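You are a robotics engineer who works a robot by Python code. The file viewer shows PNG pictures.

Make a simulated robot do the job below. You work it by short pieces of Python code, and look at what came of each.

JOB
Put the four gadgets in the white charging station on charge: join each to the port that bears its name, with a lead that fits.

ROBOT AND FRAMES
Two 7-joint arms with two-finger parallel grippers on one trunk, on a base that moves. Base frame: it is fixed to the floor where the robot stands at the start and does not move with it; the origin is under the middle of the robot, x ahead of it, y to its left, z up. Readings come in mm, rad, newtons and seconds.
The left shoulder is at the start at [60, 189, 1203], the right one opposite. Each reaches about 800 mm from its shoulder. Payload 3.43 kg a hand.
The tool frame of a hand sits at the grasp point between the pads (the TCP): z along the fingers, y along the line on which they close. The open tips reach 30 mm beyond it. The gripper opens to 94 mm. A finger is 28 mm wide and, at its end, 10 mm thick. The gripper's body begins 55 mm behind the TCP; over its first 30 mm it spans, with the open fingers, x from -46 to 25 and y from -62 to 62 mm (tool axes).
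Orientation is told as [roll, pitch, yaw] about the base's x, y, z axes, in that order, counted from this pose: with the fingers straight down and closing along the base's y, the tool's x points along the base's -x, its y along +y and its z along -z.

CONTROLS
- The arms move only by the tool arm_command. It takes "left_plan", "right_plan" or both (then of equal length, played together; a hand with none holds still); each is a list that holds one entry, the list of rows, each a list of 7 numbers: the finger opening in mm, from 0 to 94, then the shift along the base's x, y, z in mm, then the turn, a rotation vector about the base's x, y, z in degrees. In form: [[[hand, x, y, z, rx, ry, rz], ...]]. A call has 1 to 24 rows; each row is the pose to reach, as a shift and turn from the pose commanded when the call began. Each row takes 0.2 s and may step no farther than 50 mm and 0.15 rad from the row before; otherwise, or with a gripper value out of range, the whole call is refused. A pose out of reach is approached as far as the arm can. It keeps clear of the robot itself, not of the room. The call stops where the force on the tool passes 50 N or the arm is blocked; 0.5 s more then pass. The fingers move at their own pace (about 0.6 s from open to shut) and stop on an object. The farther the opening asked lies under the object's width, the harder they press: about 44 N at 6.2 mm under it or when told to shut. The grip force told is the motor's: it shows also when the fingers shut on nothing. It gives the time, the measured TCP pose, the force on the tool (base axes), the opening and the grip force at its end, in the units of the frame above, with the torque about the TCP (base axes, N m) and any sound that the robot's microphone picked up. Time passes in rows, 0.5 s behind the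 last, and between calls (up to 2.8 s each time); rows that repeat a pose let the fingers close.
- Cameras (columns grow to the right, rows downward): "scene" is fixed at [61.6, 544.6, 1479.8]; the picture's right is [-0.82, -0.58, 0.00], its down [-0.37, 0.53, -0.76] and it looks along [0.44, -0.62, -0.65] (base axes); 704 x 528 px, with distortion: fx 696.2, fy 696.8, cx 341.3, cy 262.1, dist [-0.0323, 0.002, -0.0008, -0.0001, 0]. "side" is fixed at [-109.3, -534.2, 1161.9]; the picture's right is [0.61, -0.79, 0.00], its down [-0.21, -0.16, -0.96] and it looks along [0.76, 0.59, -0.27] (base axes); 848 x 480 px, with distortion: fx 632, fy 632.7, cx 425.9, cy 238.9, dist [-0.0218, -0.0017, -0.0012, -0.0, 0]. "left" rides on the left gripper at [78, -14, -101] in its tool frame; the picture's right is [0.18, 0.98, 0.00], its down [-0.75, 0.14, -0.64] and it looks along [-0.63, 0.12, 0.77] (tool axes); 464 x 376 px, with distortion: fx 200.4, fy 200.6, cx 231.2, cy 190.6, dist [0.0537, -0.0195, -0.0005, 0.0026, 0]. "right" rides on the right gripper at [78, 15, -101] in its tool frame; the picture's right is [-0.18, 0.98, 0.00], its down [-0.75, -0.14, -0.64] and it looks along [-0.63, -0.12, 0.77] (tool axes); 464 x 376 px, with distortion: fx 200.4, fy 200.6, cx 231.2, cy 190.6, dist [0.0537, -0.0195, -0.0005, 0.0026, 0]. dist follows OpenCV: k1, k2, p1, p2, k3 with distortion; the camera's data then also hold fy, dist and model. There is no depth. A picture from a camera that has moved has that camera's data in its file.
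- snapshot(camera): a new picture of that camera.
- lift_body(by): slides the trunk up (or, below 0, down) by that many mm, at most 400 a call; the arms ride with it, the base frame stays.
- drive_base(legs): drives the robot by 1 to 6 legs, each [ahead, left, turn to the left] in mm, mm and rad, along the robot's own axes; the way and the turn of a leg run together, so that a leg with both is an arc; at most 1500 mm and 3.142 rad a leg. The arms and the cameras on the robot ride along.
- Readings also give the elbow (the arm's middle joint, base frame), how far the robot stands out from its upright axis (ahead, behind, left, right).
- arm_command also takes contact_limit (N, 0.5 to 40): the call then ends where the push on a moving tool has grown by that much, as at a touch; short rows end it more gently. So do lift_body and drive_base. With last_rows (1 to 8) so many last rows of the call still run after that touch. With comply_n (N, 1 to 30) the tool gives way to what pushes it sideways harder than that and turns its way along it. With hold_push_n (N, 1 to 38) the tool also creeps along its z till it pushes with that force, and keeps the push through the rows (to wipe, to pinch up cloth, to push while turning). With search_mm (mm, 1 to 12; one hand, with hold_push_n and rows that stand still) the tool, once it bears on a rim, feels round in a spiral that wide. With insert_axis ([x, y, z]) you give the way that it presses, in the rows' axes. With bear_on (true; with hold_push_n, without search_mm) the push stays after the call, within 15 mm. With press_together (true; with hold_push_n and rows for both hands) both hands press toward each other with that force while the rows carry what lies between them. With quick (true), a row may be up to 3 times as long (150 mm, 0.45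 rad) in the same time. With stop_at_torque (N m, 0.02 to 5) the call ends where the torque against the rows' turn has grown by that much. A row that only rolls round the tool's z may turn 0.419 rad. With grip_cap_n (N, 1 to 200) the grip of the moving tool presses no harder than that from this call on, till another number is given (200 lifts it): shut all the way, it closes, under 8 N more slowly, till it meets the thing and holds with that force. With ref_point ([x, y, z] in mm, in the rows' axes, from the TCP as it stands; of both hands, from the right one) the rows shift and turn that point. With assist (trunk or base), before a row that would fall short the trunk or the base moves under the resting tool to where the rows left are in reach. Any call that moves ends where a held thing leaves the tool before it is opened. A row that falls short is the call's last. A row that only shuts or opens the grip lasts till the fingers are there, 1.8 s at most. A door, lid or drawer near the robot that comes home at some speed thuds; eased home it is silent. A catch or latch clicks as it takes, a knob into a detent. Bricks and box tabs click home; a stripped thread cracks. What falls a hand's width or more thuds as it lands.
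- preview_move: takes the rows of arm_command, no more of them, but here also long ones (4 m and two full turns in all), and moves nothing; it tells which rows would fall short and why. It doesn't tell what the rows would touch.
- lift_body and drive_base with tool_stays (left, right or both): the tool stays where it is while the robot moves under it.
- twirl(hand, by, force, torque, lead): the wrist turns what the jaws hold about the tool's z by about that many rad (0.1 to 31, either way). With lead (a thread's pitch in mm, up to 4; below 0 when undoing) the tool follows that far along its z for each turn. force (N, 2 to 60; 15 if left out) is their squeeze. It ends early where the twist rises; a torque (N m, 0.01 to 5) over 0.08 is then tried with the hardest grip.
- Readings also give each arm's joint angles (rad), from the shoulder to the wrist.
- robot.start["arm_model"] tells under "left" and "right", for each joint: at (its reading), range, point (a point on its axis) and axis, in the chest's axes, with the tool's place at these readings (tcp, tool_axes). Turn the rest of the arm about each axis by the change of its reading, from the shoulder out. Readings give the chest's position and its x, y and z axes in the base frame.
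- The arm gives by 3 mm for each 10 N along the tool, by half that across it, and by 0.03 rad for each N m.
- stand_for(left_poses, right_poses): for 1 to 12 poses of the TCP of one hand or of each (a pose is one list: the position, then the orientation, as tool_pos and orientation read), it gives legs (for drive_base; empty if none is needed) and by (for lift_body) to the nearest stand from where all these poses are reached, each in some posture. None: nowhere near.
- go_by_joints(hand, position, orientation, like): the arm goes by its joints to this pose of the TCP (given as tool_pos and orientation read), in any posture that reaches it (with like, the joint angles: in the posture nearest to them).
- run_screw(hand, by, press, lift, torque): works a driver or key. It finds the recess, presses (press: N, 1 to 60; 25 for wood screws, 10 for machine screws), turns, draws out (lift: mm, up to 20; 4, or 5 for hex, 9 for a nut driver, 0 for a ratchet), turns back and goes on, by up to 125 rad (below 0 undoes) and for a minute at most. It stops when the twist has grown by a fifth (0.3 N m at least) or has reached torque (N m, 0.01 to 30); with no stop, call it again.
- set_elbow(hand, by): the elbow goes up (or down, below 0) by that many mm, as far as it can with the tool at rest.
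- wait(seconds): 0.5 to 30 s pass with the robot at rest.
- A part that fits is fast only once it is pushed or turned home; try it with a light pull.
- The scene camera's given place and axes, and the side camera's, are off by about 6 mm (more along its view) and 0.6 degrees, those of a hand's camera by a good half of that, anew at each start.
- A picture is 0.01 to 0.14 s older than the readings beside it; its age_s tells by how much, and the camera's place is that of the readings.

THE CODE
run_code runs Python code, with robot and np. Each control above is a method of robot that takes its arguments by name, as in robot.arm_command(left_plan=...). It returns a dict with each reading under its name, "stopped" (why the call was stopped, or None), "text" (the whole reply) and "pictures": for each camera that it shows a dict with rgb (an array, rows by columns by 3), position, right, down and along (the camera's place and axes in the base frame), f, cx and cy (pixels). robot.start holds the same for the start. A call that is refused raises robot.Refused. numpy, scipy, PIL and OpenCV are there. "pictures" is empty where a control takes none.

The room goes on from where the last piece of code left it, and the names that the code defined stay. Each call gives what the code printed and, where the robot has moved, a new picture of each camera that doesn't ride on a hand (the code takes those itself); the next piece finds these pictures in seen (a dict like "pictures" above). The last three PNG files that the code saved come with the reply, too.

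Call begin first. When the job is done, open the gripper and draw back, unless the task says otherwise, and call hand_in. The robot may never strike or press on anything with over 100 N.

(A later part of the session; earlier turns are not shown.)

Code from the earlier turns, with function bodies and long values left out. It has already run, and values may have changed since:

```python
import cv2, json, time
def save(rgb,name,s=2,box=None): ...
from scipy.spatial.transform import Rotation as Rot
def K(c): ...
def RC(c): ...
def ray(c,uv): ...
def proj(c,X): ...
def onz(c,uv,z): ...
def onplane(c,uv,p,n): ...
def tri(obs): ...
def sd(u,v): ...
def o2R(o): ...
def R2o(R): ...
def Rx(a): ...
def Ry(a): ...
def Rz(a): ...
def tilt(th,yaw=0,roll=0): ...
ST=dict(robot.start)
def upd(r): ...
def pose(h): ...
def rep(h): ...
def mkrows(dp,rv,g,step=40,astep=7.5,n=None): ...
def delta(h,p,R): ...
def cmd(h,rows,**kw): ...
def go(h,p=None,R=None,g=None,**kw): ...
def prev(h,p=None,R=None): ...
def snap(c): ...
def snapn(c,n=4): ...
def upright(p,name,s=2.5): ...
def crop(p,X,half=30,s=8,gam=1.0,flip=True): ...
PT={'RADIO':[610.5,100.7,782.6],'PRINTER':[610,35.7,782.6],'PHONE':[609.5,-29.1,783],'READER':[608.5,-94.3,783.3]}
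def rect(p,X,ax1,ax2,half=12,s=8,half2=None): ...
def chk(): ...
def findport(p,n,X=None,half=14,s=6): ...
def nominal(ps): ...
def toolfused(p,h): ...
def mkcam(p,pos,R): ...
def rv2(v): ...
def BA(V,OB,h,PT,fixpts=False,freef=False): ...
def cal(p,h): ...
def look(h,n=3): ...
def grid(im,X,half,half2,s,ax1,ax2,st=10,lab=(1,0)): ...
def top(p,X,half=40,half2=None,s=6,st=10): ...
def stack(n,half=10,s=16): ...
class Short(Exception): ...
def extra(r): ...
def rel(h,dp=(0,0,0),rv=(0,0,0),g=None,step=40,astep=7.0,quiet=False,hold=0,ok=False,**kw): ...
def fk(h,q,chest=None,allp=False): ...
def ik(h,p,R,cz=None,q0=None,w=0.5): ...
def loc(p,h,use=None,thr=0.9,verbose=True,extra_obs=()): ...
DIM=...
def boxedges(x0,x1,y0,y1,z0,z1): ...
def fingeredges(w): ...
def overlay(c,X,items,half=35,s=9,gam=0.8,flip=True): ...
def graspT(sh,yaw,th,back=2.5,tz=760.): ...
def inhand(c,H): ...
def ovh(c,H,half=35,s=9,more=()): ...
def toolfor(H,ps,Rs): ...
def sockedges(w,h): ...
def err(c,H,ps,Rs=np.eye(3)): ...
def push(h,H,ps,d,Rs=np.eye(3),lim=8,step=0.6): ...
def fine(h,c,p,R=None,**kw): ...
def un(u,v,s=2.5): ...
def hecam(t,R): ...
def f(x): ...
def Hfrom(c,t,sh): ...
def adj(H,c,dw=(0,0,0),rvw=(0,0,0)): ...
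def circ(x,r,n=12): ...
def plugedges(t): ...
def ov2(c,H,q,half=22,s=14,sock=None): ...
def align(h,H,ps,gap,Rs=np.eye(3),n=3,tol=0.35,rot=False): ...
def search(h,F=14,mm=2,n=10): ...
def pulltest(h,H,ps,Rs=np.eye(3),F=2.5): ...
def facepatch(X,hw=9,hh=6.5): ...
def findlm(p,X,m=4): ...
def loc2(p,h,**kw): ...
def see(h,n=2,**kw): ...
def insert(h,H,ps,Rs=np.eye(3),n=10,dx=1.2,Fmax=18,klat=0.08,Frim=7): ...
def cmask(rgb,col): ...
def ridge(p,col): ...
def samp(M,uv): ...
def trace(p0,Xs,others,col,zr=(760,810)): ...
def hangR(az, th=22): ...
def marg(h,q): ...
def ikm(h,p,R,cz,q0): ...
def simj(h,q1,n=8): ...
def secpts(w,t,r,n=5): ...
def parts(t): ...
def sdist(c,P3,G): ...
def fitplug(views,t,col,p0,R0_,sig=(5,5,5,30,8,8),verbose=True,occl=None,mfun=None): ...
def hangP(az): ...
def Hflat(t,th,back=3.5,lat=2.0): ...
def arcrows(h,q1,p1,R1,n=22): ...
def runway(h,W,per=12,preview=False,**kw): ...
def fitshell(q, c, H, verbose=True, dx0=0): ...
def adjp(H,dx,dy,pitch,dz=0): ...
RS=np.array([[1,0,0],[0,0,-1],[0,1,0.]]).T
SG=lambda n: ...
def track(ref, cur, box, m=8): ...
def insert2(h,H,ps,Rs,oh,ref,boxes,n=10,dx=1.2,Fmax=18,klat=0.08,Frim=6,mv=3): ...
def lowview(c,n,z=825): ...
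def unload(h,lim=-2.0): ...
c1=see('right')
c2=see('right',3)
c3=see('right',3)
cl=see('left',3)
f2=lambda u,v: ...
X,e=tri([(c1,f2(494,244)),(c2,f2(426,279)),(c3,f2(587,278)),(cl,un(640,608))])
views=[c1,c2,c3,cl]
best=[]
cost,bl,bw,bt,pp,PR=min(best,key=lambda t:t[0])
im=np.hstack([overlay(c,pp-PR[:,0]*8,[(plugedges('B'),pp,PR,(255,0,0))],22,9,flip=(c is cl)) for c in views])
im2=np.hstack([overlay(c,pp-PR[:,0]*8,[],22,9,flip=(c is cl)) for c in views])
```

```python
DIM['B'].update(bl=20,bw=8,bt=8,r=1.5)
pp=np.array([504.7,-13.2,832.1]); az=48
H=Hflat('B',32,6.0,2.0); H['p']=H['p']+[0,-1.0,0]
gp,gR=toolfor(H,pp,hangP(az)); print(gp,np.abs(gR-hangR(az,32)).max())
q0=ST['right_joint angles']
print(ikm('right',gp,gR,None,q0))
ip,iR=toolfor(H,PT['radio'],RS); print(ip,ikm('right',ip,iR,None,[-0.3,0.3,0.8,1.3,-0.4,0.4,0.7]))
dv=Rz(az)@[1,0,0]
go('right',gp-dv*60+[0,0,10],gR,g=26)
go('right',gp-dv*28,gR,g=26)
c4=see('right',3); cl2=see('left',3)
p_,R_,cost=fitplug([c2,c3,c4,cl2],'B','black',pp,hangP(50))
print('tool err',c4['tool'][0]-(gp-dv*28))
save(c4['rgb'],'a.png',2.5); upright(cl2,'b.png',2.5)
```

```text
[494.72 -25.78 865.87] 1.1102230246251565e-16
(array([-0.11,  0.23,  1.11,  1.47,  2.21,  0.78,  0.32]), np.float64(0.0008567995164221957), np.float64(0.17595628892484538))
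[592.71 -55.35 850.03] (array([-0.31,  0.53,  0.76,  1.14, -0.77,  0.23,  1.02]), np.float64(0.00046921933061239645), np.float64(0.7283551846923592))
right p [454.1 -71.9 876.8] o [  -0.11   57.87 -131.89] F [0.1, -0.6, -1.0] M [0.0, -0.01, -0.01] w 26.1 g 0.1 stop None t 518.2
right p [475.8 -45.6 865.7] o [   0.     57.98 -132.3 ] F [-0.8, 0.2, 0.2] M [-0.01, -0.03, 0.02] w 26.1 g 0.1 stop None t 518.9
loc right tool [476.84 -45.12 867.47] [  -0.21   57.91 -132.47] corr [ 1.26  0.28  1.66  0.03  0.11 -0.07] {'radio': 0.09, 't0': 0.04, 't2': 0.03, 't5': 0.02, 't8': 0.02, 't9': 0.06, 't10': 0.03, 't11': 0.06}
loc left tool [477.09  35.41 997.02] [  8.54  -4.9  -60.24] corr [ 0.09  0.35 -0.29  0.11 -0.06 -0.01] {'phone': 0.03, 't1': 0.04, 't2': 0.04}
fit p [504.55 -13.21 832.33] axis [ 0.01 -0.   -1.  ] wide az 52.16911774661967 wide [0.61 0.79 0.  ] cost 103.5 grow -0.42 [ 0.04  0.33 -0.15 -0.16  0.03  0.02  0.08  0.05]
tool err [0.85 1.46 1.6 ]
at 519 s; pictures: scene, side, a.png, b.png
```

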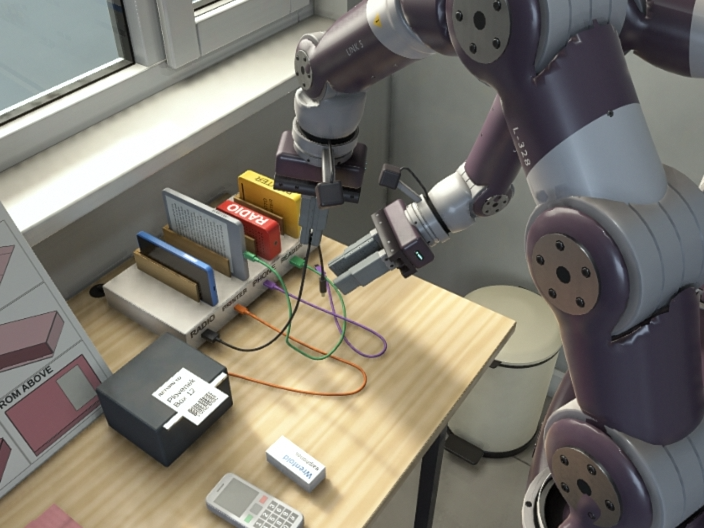

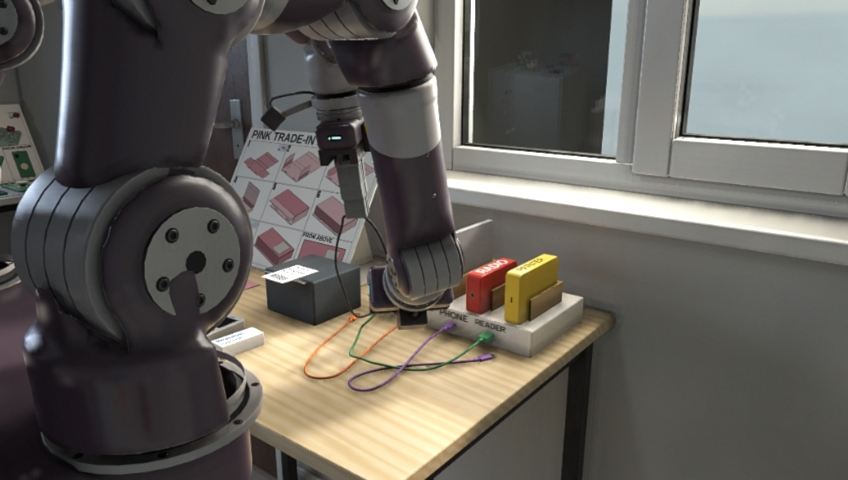

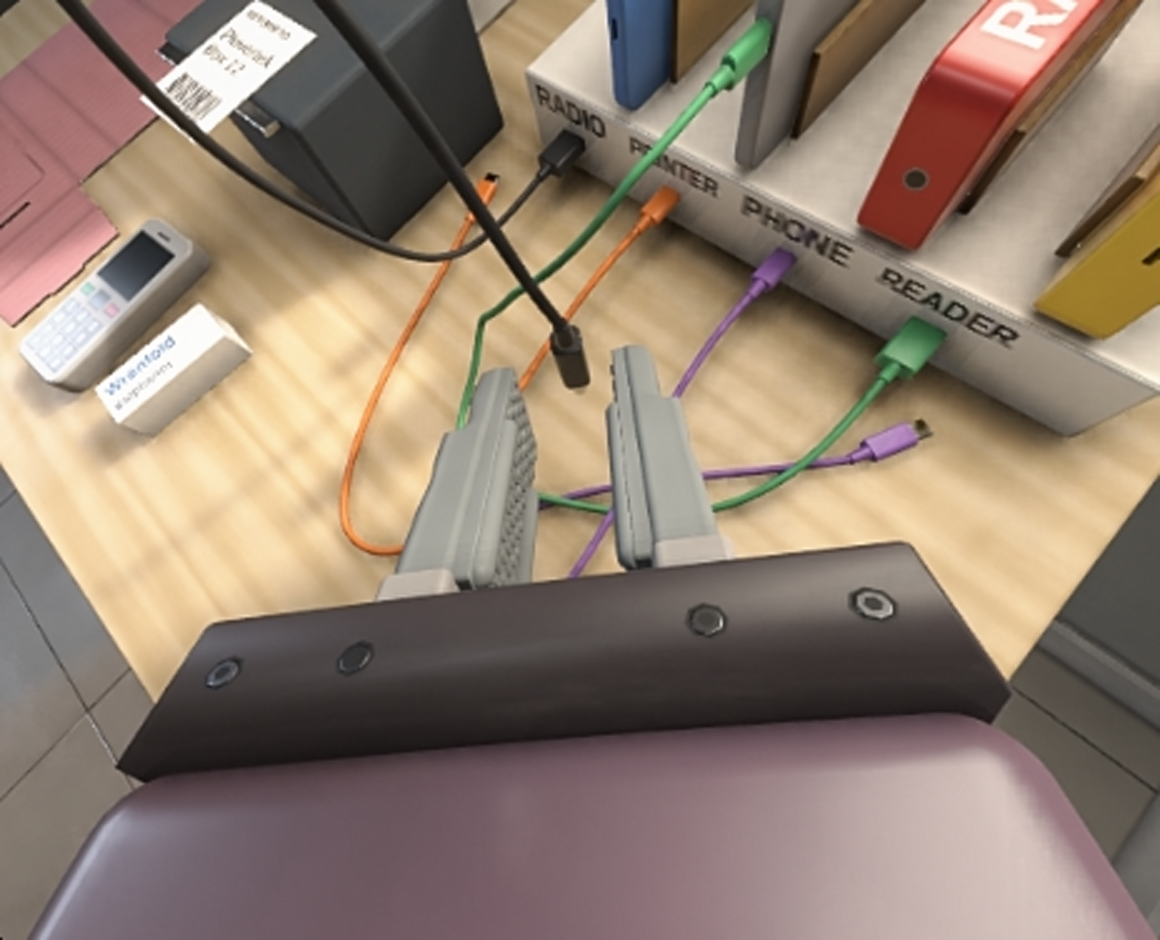

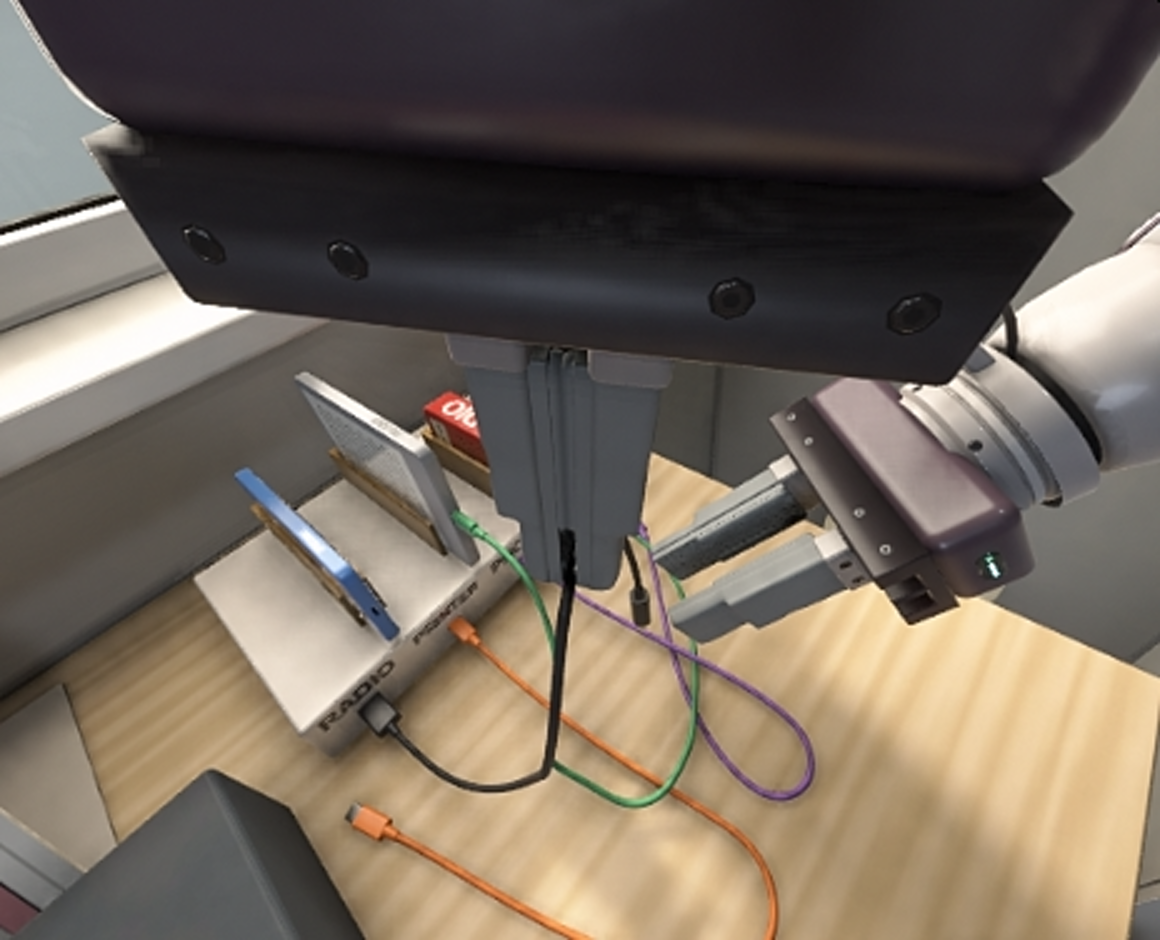

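```python
pp=np.array([504.6,-13.2,832.2]); az=50
gp,gR=toolfor(H,pp,hangP(az))
tp,TR=c4['tool']
rel('right',gp-tp,Rot.from_matrix(gR@TR.T).as_rotvec(degrees=True),step=8,hold=2)
c5=see('right',2); d=gp-c5['tool'][0]; print('resid',d)
if np.linalg.norm(d)>0.7:
    rel('right',d*0.8,step=3,hold=2); c5=see('right',2); print('resid',gp-c5['tool'][0])
rel('right',g=17,hold=2)
c5=see('right',2); cl2=see('left',2)
save(np.hstack([overlay(c,pp+[0,0,8],[(plugedges('B'),pp,hangP(az),(255,0,0))],30,10,flip=(c is cl2)) for c in (c5,cl2)]),'a.png',1)
```

```text
right p [494.1 -26.1 864.5] o [  -0.06   58.21 -129.83] F [-0.3, -0.2, 0.1] M [0.01, 0.02, 0.01] w 26.1 g 0.1 stop None t 520.6
loc right tool [495.35 -26.25 866.82] [   0.3    58.31 -129.51] corr [ 1.44 -0.02  1.41 -0.03 -0.21  0.03] {'radio': 0.01}
resid [-0.29  0.14 -0.85]
right p [493.2 -26.3 864.2] o [  -0.06   58.21 -129.83] F [0.8, -0.2, 0.0] M [0.01, -0.01, -0.02] w 26.1 g 0.0 stop None t 521.4
loc right tool [496.37 -25.32 865.15] [   0.22   58.21 -129.69] corr [ 2.8   0.38  0.66 -0.03 -0.14  0.  ] {'phone': 0.01, 'radio': 0.01}
resid [-1.3  -0.79  0.83]
right p [492.7 -26.2 864.3] o [  -0.17   58.21 -129.95] F [-0.2, 0.0, 0.1] M [0.02, -0.03, -0.01] w 17.2 g 0.0 stop None t 522.4
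loc right tool [495.89 -25.15 865.2 ] [   0.09   58.21 -129.82] corr [ 2.82  0.42  0.67 -0.01 -0.14 -0.01] {'phone': 0.01, 'radio': 0.01}
loc left tool [476.72  35.72 996.21] [  8.69  -4.98 -60.31] corr [ 0.47  0.37 -0.25  0.13 -0.23 -0.06] {'phone': 0.06, 't1': 0.05, 't2': 0.05}
at 522 s; pictures: scene, side, a.png
```

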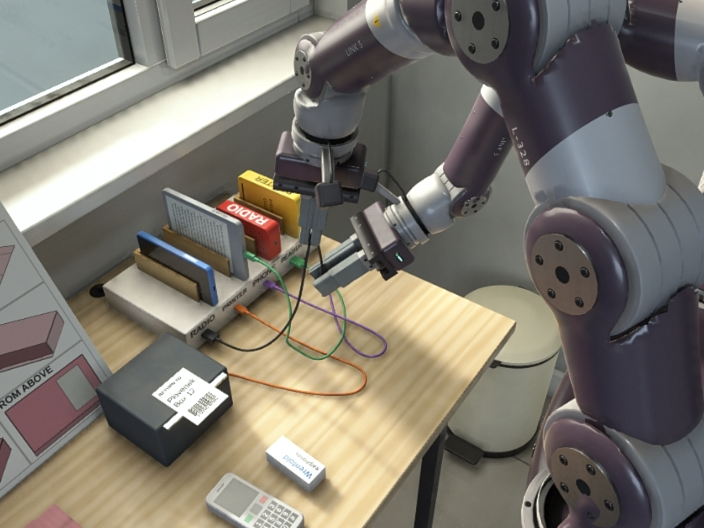

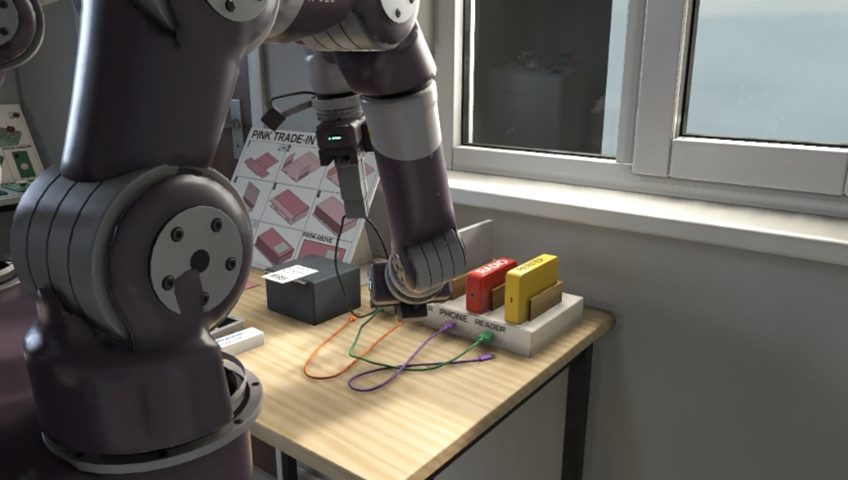

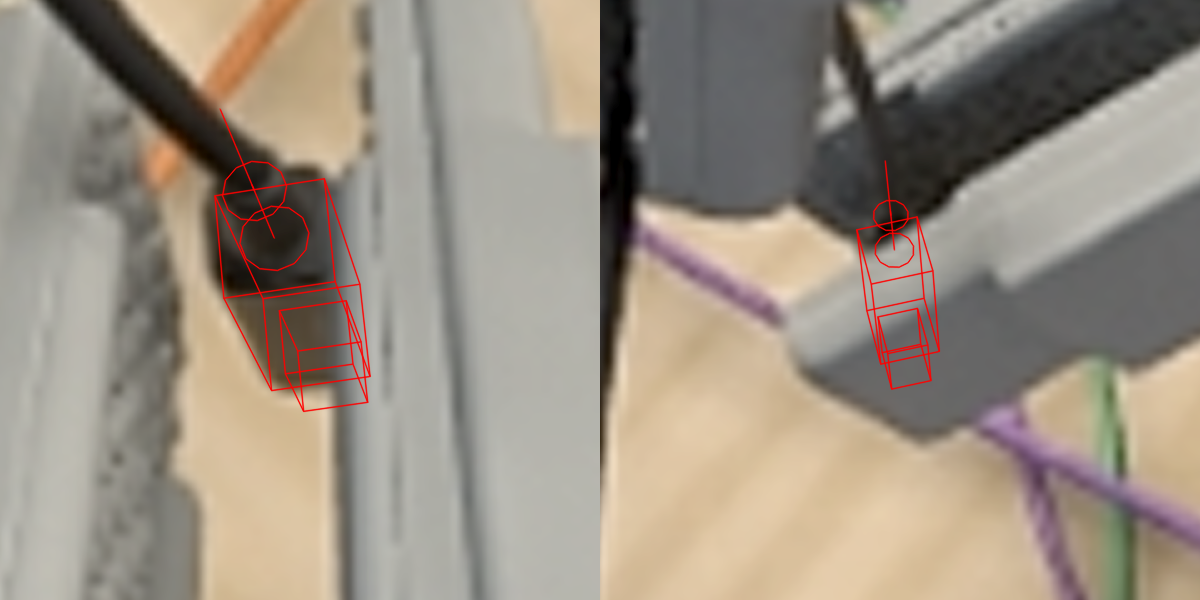

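```python
rel('right',[-0.3,-0.3,1.2],step=2,hold=1,quiet=True)
rel('right',g=12,hold=2)
rel('right',g=0,hold=4)
c5=see('right',2)
pq,PR=inhand(c5,H); print(pq,PR[:,0])
save(overlay(c5,pq+[0,0,8],[(plugedges('B'),pq,PR,(255,0,0))],30,10,flip=False),'a.png',1)
```

```text
right p [493.3 -26.  865.2] o [  -0.17   58.16 -130.  ] F [0.9, 0.3, 0.3] M [0.0, 0.01, 0.0] w 12.0 g 0.1 stop None t 523.9
right p [493.2 -26.  864.8] o [  -0.23   58.16 -130.12] F [-0.2, -0.4, 0.2] M [0.03, -0.02, -0.02] w 8.3 g 44.3 stop None t 525.3
loc right tool [495.49 -26.01 866.26] [  -0.38   58.05 -130.23] corr [ 2.05  0.12  1.75 -0.05  0.1  -0.07] {'phone': 0.03, 'radio': 0.1, 't11': 0.07}
[504.93 -12.97 832.51] [-0.  0. -1.]
at 525 s; pictures: scene, side, a.png
```

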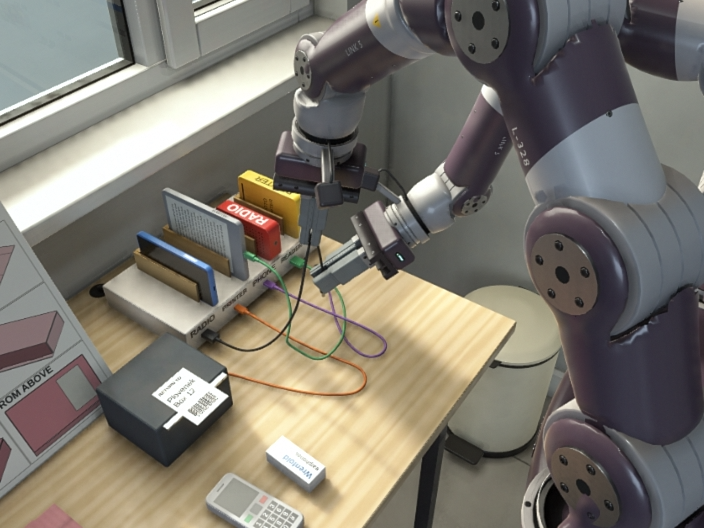

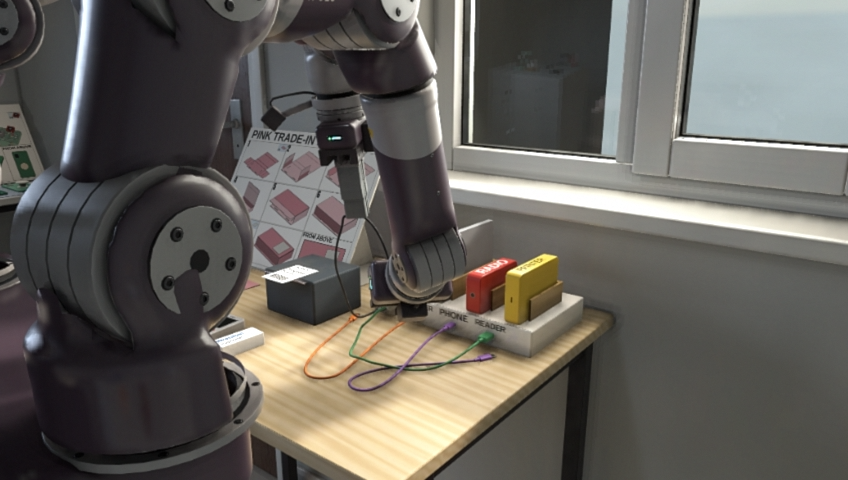

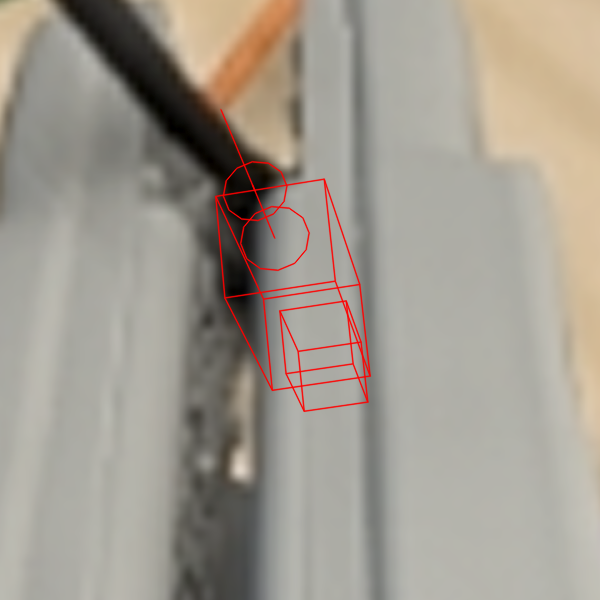

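```python
go('left',[470,78,955],step=15,contact_limit=3)
rel('left',g=30,hold=3)
rel('left',[-5,40,20])
go('left',[500,150,960],tilt(25,-75),g=50)
pf=np.array([515,-35,895.])
q,e,m=ikm('right',pf,tilt(32),None,[-0.3,0.3,0.8,1.3,-0.4,0.4,0.7]); print(q,e,m)
W=arcrows('right',q,pf,tilt(32),24)
for p,R in W[1::3]: print(p+R@H['p'],(R@H['R'])[:,0],'cam',p+R@[90,0,-105])
s=snapn('scene',3); save(s['rgb'],'b.png',4,(180,150,460,420))
```

```text
left p [473.3  76.4 955.2] o [  8.54  -4.81 -60.56] F [0.1, -0.7, -0.2] M [0.04, 0.05, 0.02] w 2.3 g 43.8 stop None t 528.2
left p [472.9  76.6 955.4] o [  8.54  -4.81 -60.56] F [0.5, 0.4, -0.2] M [0.01, -0.01, -0.03] w 30.2 g 0.0 stop None t 529.6
left p [468.5 113.5 971.9] o [  8.54  -4.81 -60.56] F [0.4, -0.5, 0.0] M [-0.01, 0.03, 0.0] w 30.2 g 0.1 stop None t 530.6
left p [497.3 152.2 963.4] o [  0.06 -24.81 -75.06] F [0.9, 0.1, 0.3] M [0.03, 0.02, -0.01] w 50.0 g 0.0 stop None t 532.2
[-0.42  0.21  0.85  1.43 -1.04  0.25  1.39] 0.0002599895407743519 0.5217170117633978
[500.7  -15.09 833.35] [-0.03 -0.08 -1.  ] cam [ 480.9   -52.63 1003.53]
[499.25 -21.22 835.29] [-0.02 -0.25 -0.97] cam [ 493.22  -33.74 1010.13]
[501.61 -29.47 838.29] [ 0.09 -0.43 -0.9 ] cam [ 491.74   -9.24 1012.23]
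[508.   -37.51 842.9 ] [ 0.28 -0.56 -0.78] cam [ 476.47   12.52 1008.02]
[517.49 -43.29 849.38] [ 0.52 -0.59 -0.62] cam [451.49  24.42 997.09]
[528.39 -45.45 857.5 ] [ 0.74 -0.52 -0.43] cam [423.38  22.24 980.6 ]
[538.72 -43.61 866.67] [ 0.91 -0.34 -0.23] cam [399.27   5.36 961.1 ]
[546.79 -38.32 876.  ] [ 0.99 -0.09 -0.05] cam [384.97 -23.52 942.  ]
at 532 s; pictures: scene, side, b.png
```

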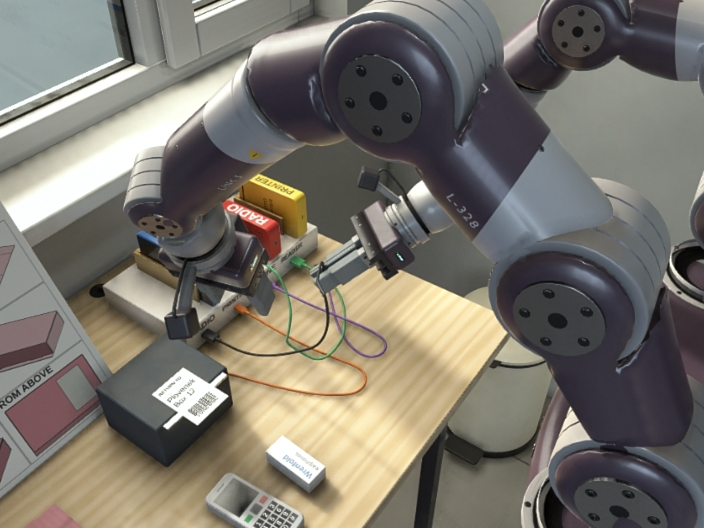

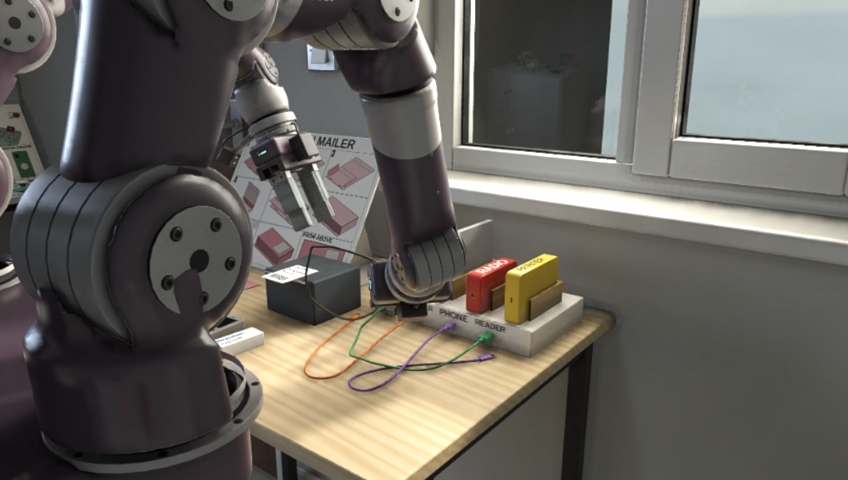

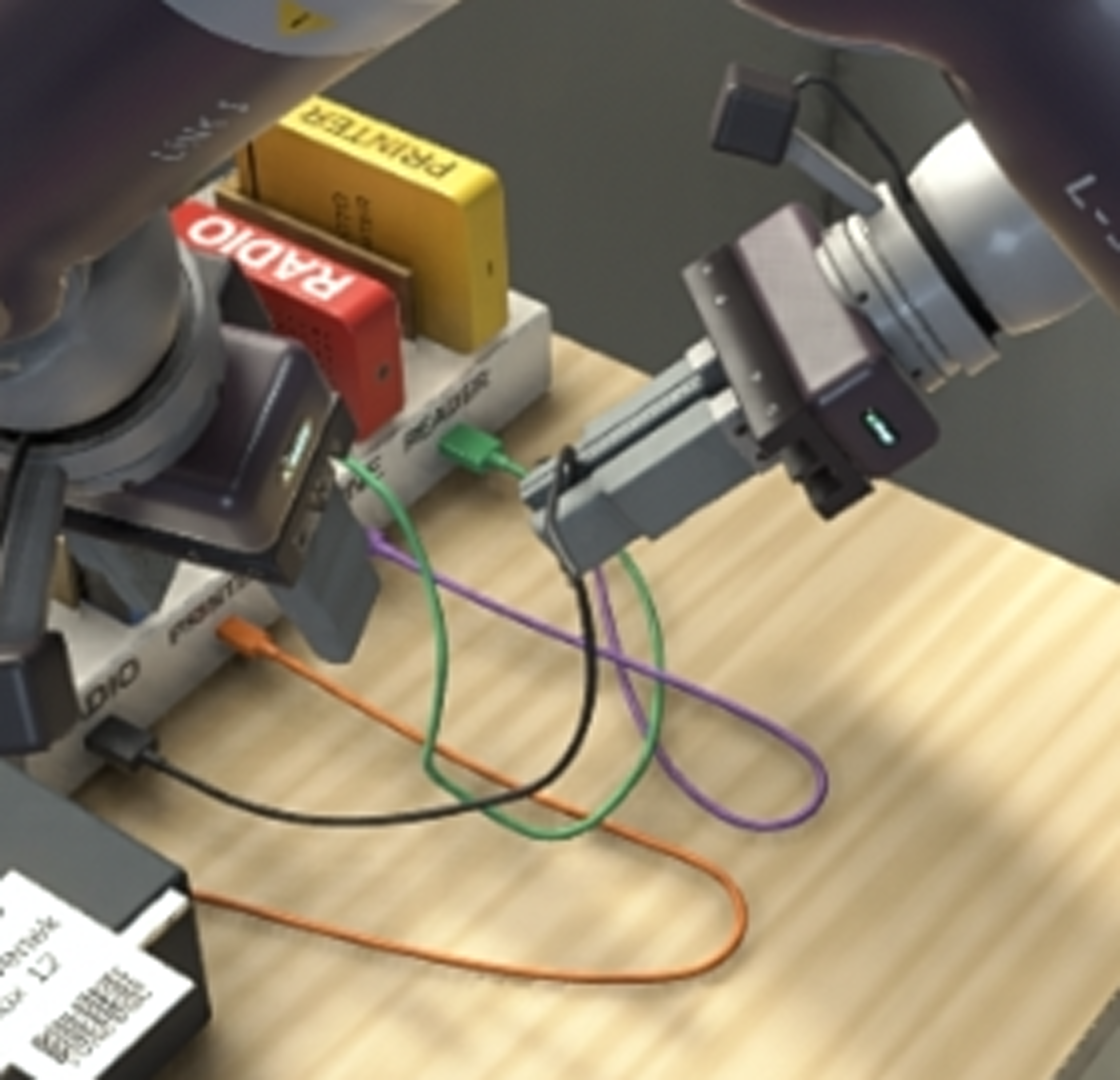

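```python
runway('right',W)
s=snapn('scene',3); save(s['rgb'],'b.png',4,(180,150,460,420))
cl=see('left',2); upright(cl,'a.png',2.5)
```

```text
right p [504.7 -31.6 878.7] o [  4.81  15.41 -61.48] F [0.0, -0.1, -0.8] M [0.01, 0.01, 0.0] w 8.3 g 44.2 stop None t 535.6
[-0.222, 0.625, 0.401, 1.321, 0.386, 0.822, 1.037] []
right p [514.6 -35.  893. ] o [  0.06 -32.09   0.  ] F [0.3, -0.4, -0.3] M [0.0, 0.03, 0.0] w 8.3 g 44.5 stop None t 538.6
[-0.419, 0.195, 0.866, 1.436, -1.063, 0.248, 1.41] []
loc left tool [497.35 152.87 964.11] [  0.09 -24.95 -75.01] corr [ 0.21 -0.4   0.13 -0.09 -0.06  0.02] {'t0': 0.03, 't1': 0.03, 't2': 0.06}
at 539 s; pictures: scene, side, b.png, a.png
```

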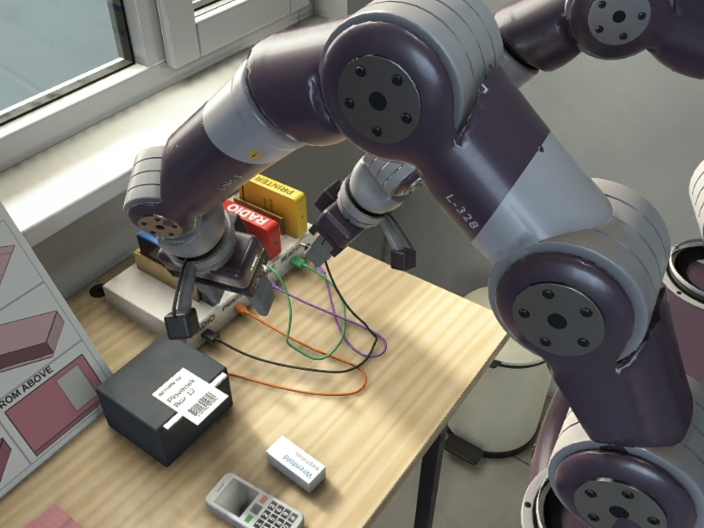

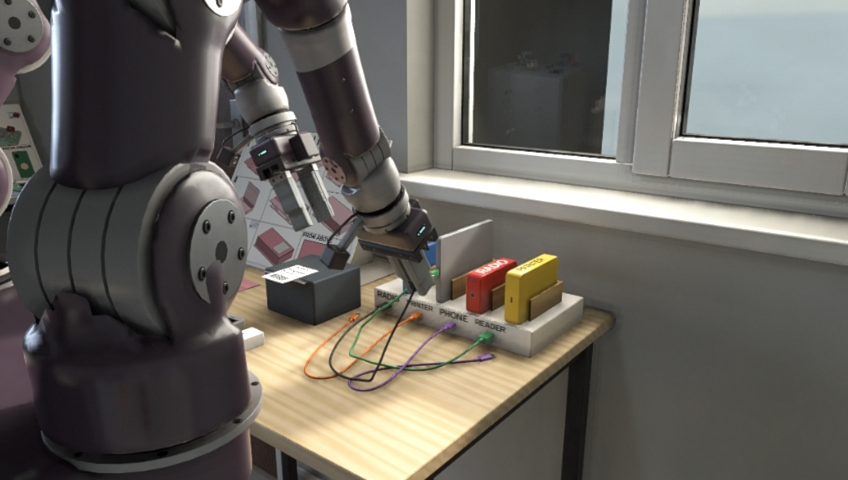

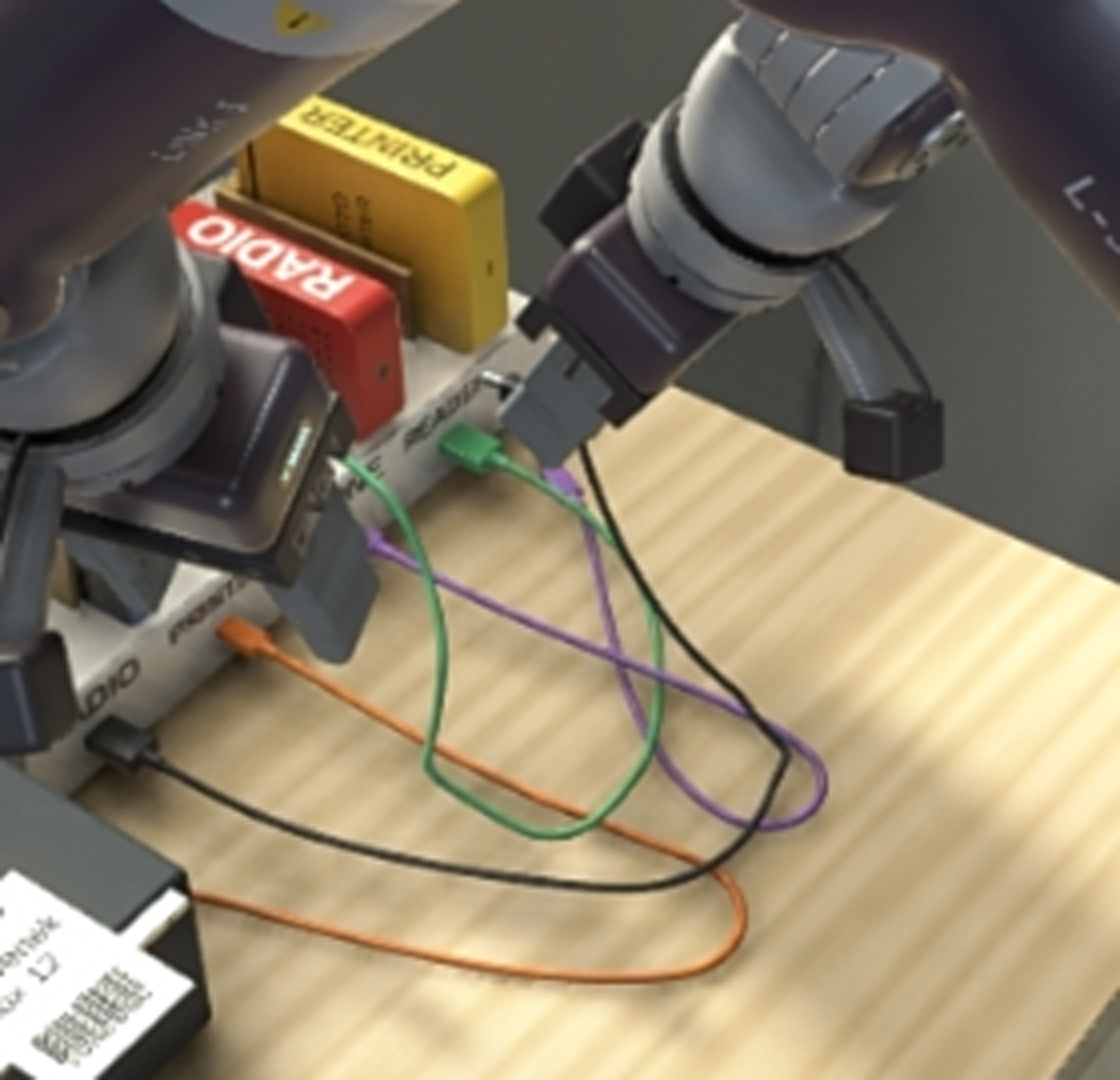

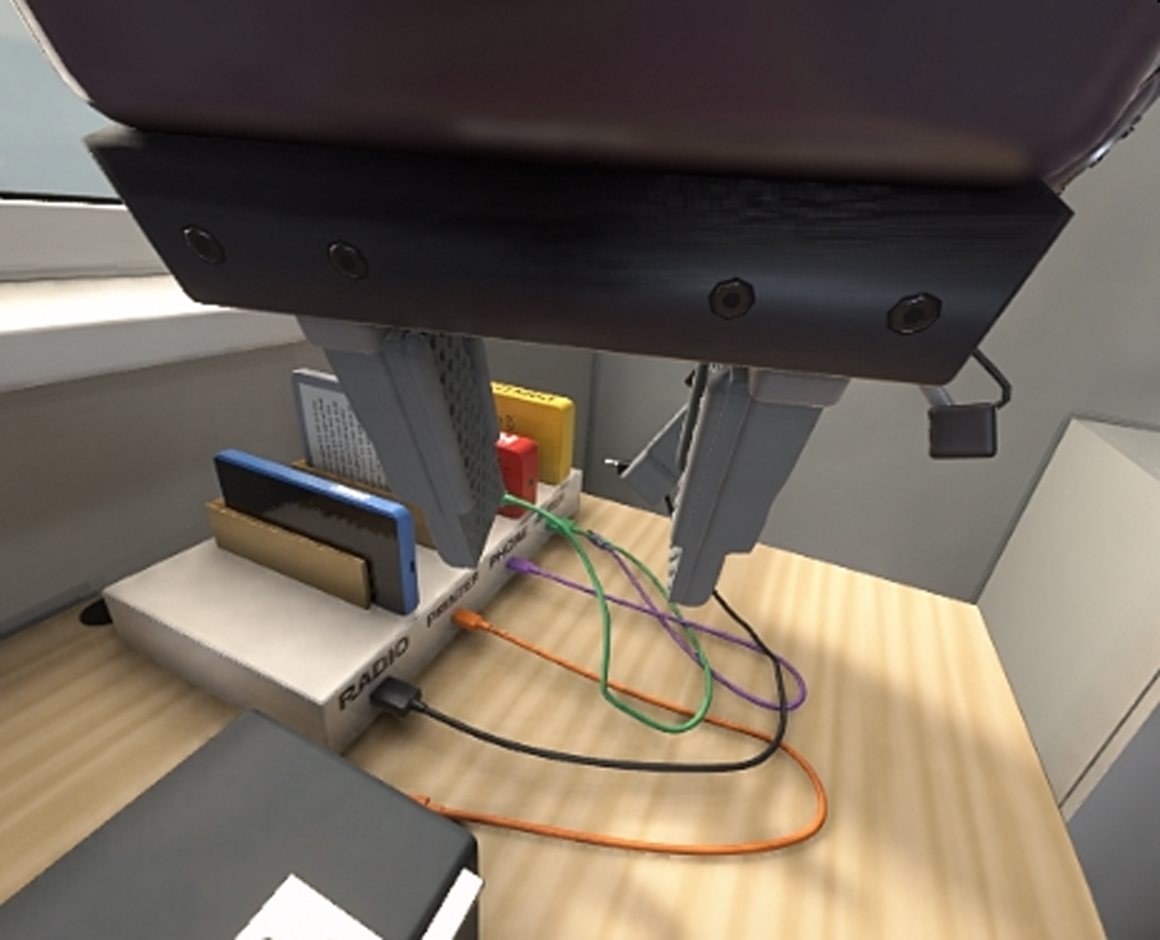

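```python
go('right',[500,-20,905],tilt(32))
go('left',[520,130,925],tilt(33,-80),g=50)
go('left',[538,50,903],tilt(35,-90),g=60)
c=see('right',3); q=see('left',4)
save(ov2(c,H,q,22,14),'a.png',1); upright(q,'b.png',2.5)
```

```text
right p [501.3 -19.3 905.9] o [ -0.11 -31.86   0.  ] F [0.3, 0.1, 0.1] M [0.0, 0.02, 0.0] w 8.3 g 44.1 stop None t 539.3
left p [520.3 129.  922.9] o [ -0.29 -33.52 -79.58] F [-0.5, -0.5, 1.3] M [0.02, -0.01, 0.01] w 50.0 g 0.2 stop None t 540.7
left p [541.9  50.6 906. ] o [  0.23 -34.72 -90.07] F [0.1, 0.5, -0.7] M [-0.01, 0.0, -0.02] w 60.3 g 0.1 stop None t 541.9
loc right tool [500.91 -18.19 906.21] [  0.19 -31.91   0.16] corr [ 0.17  1.22  0.12  0.16 -0.04  0.16] {'printer': 0.01, 't0': 0.02, 't4': 0.1, 't6': 0.1, 't10': 0.02}
loc left tool [541.    49.66 905.93] [  0.2  -34.87 -90.12] corr [-0.82 -0.23 -0.41 -0.19 -0.02 -0.06] {'phone': 0.03, 't3': 0.05, 't5': 0.04}
at 542 s; pictures: scene, side, a.png, b.png
```

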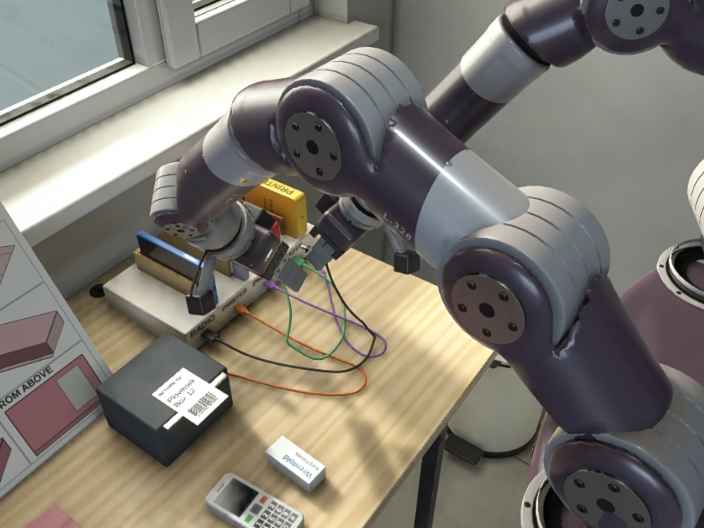

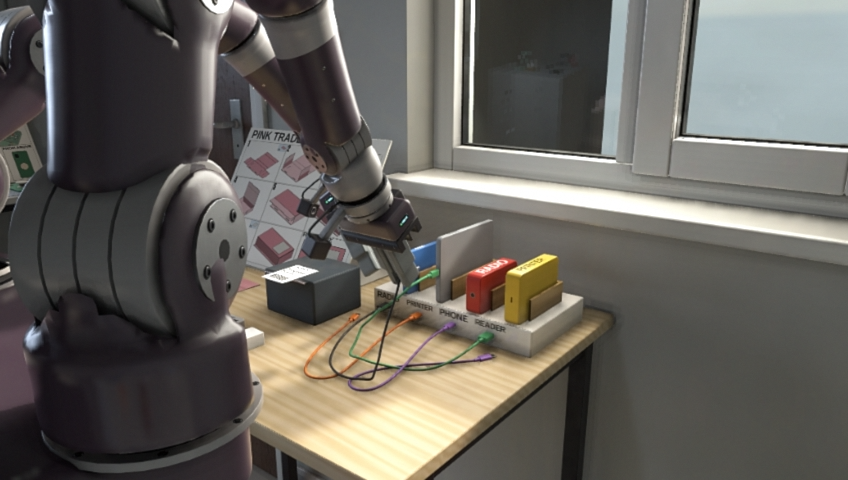

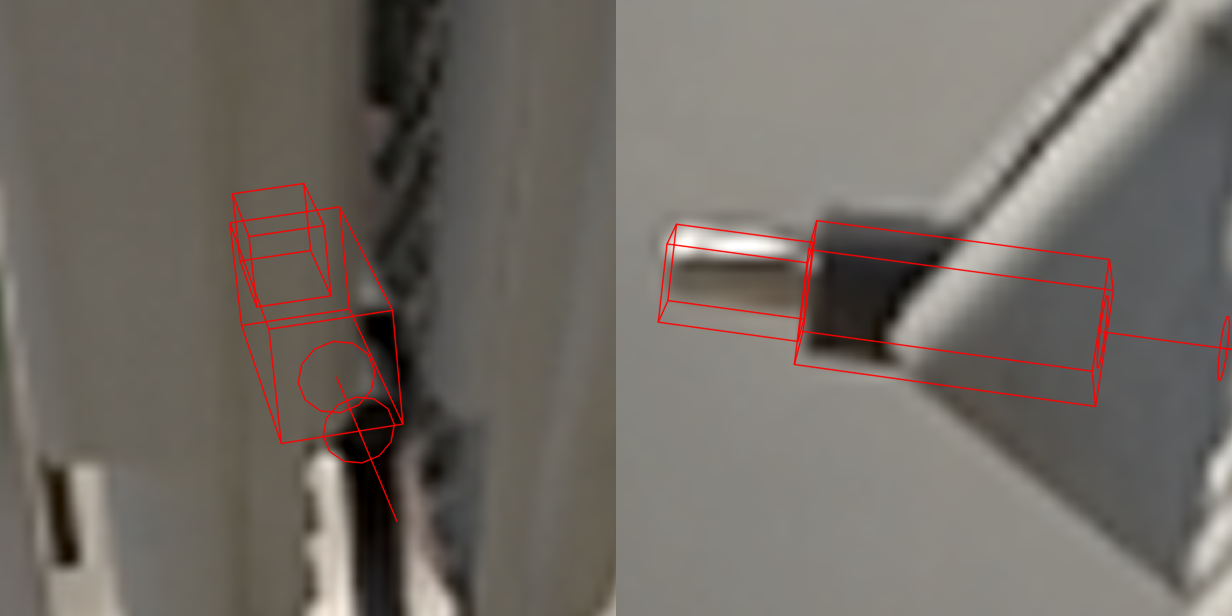

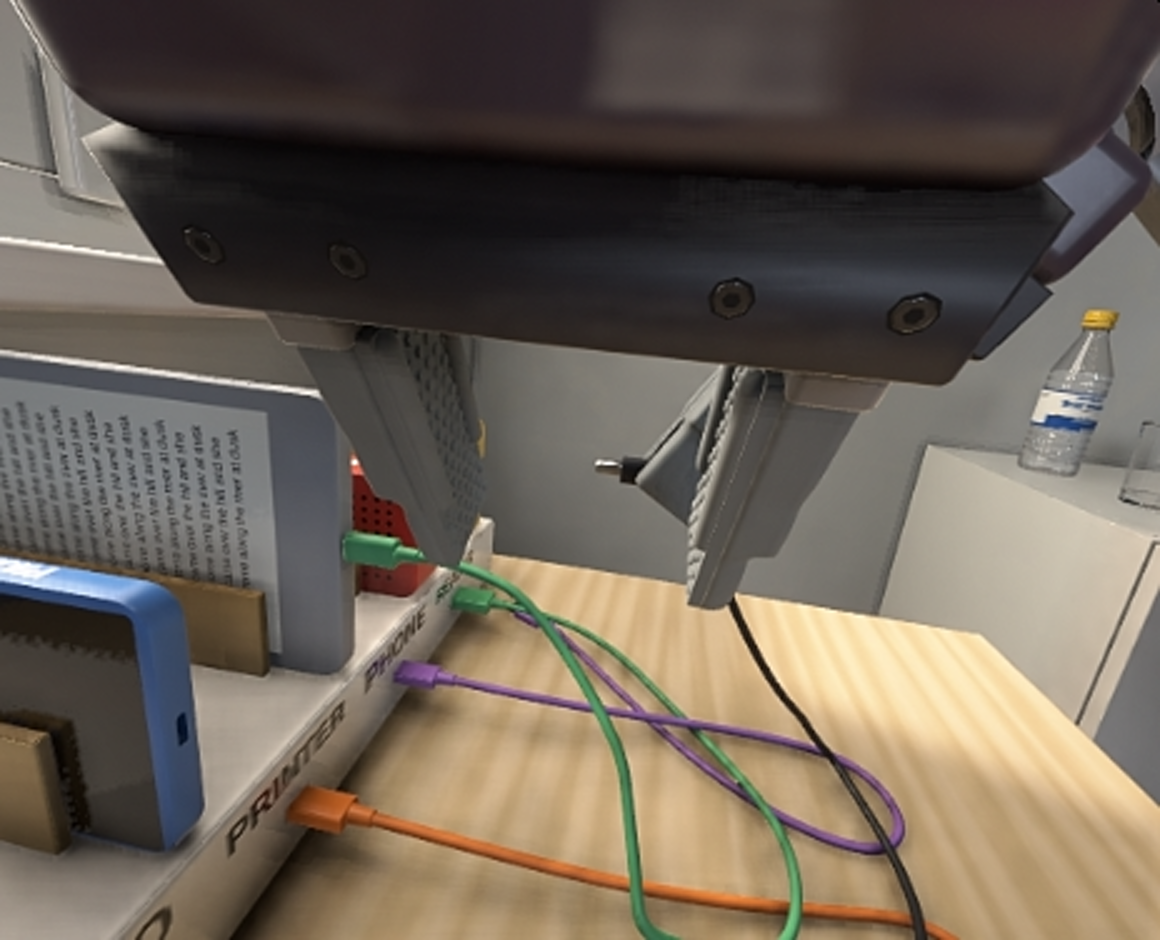

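```python
pq,PR=inhand(c,H); print(pq,PR)
im=rect(q,pq,[-1,0,0],[0,0,-1],14,40,9)
im2=grid(im.copy(),pq,14,9,40,[-1,0,0],[0,0,-1],2,(0,2))
save(np.vstack([im,im2]),'a.png',1)
# edge profiles
g=im.astype(float).mean(2)
for dx in (8,6,4,2,-1.5,-3,-4.5):
    col=g[:,int((14-dx)*40)-8:int((14-dx)*40)+8].mean(1); d=np.gradient(cv2.GaussianBlur(col[:,None],(1,0),0,sigmaY=6)[:,0] if False else np.convolve(col,np.ones(11)/11,'same'))
    idx=[i for i in range(20,len(d)-20) if abs(d[i])==np.abs(d[i-15:i+16]).max() and abs(d[i])>0.25]
    print(dx,[(round(9-i/40,2),round(d[i],1)) for i in idx])
```

```text
[534.65 -18.99 890.13] [[ 1. -0. -0.]
 [ 0.  0.  1.]
 [-0. -1.  0.]]
8 [(4.6, np.float64(-0.3)), (3.5, np.float64(2.5)), (1.42, np.float64(-4.5)), (0.25, np.float64(1.1)), (-1.6, np.float64(0.8))]
6 [(4.88, np.float64(-0.8)), (2.97, np.float64(3.3)), (1.67, np.float64(-5.3)), (0.55, np.float64(1.0)), (-1.68, np.float64(0.7))]
4 [(5.12, np.float64(-0.6)), (3.17, np.float64(3.5)), (1.92, np.float64(-5.9)), (0.82, np.float64(1.2)), (-0.5, np.float64(0.5)), (-1.55, np.float64(0.9)), (-3.1, np.float64(-0.3))]
2 [(4.4, np.float64(-1.2)), (3.35, np.float64(3.5)), (2.17, np.float64(-4.6)), (1.12, np.float64(1.1)), (-0.15, np.float64(0.3)), (-1.57, np.float64(1.2)), (-2.85, np.float64(-0.3))]
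-1.5 [(7.83, np.float64(0.3)), (6.17, np.float64(-1.1)), (5.33, np.float64(-0.8)), (4.25, np.float64(-0.5)), (4.22, np.float64(-0.5)), (3.3, np.float64(-0.6)), (-3.0, np.float64(-0.5)), (-4.32, np.float64(2.1))]
-3 [(5.95, np.float64(-1.4)), (4.38, np.float64(-0.6)), (3.58, np.float64(-0.5)), (2.45, np.float64(-0.3)), (-2.78, np.float64(-0.4)), (-4.4, np.float64(1.9)), (-6.12, np.float64(-0.4))]
-4.5 [(7.3, np.float64(0.5)), (6.12, np.float64(-1.7)), (4.53, np.float64(-0.6)), (3.83, np.float64(-0.6)), (2.7, np.float64(-0.3)), (-4.35, np.float64(2.0)), (-5.93, np.float64(-0.6))]
at 542 s; pictures: a.png
```

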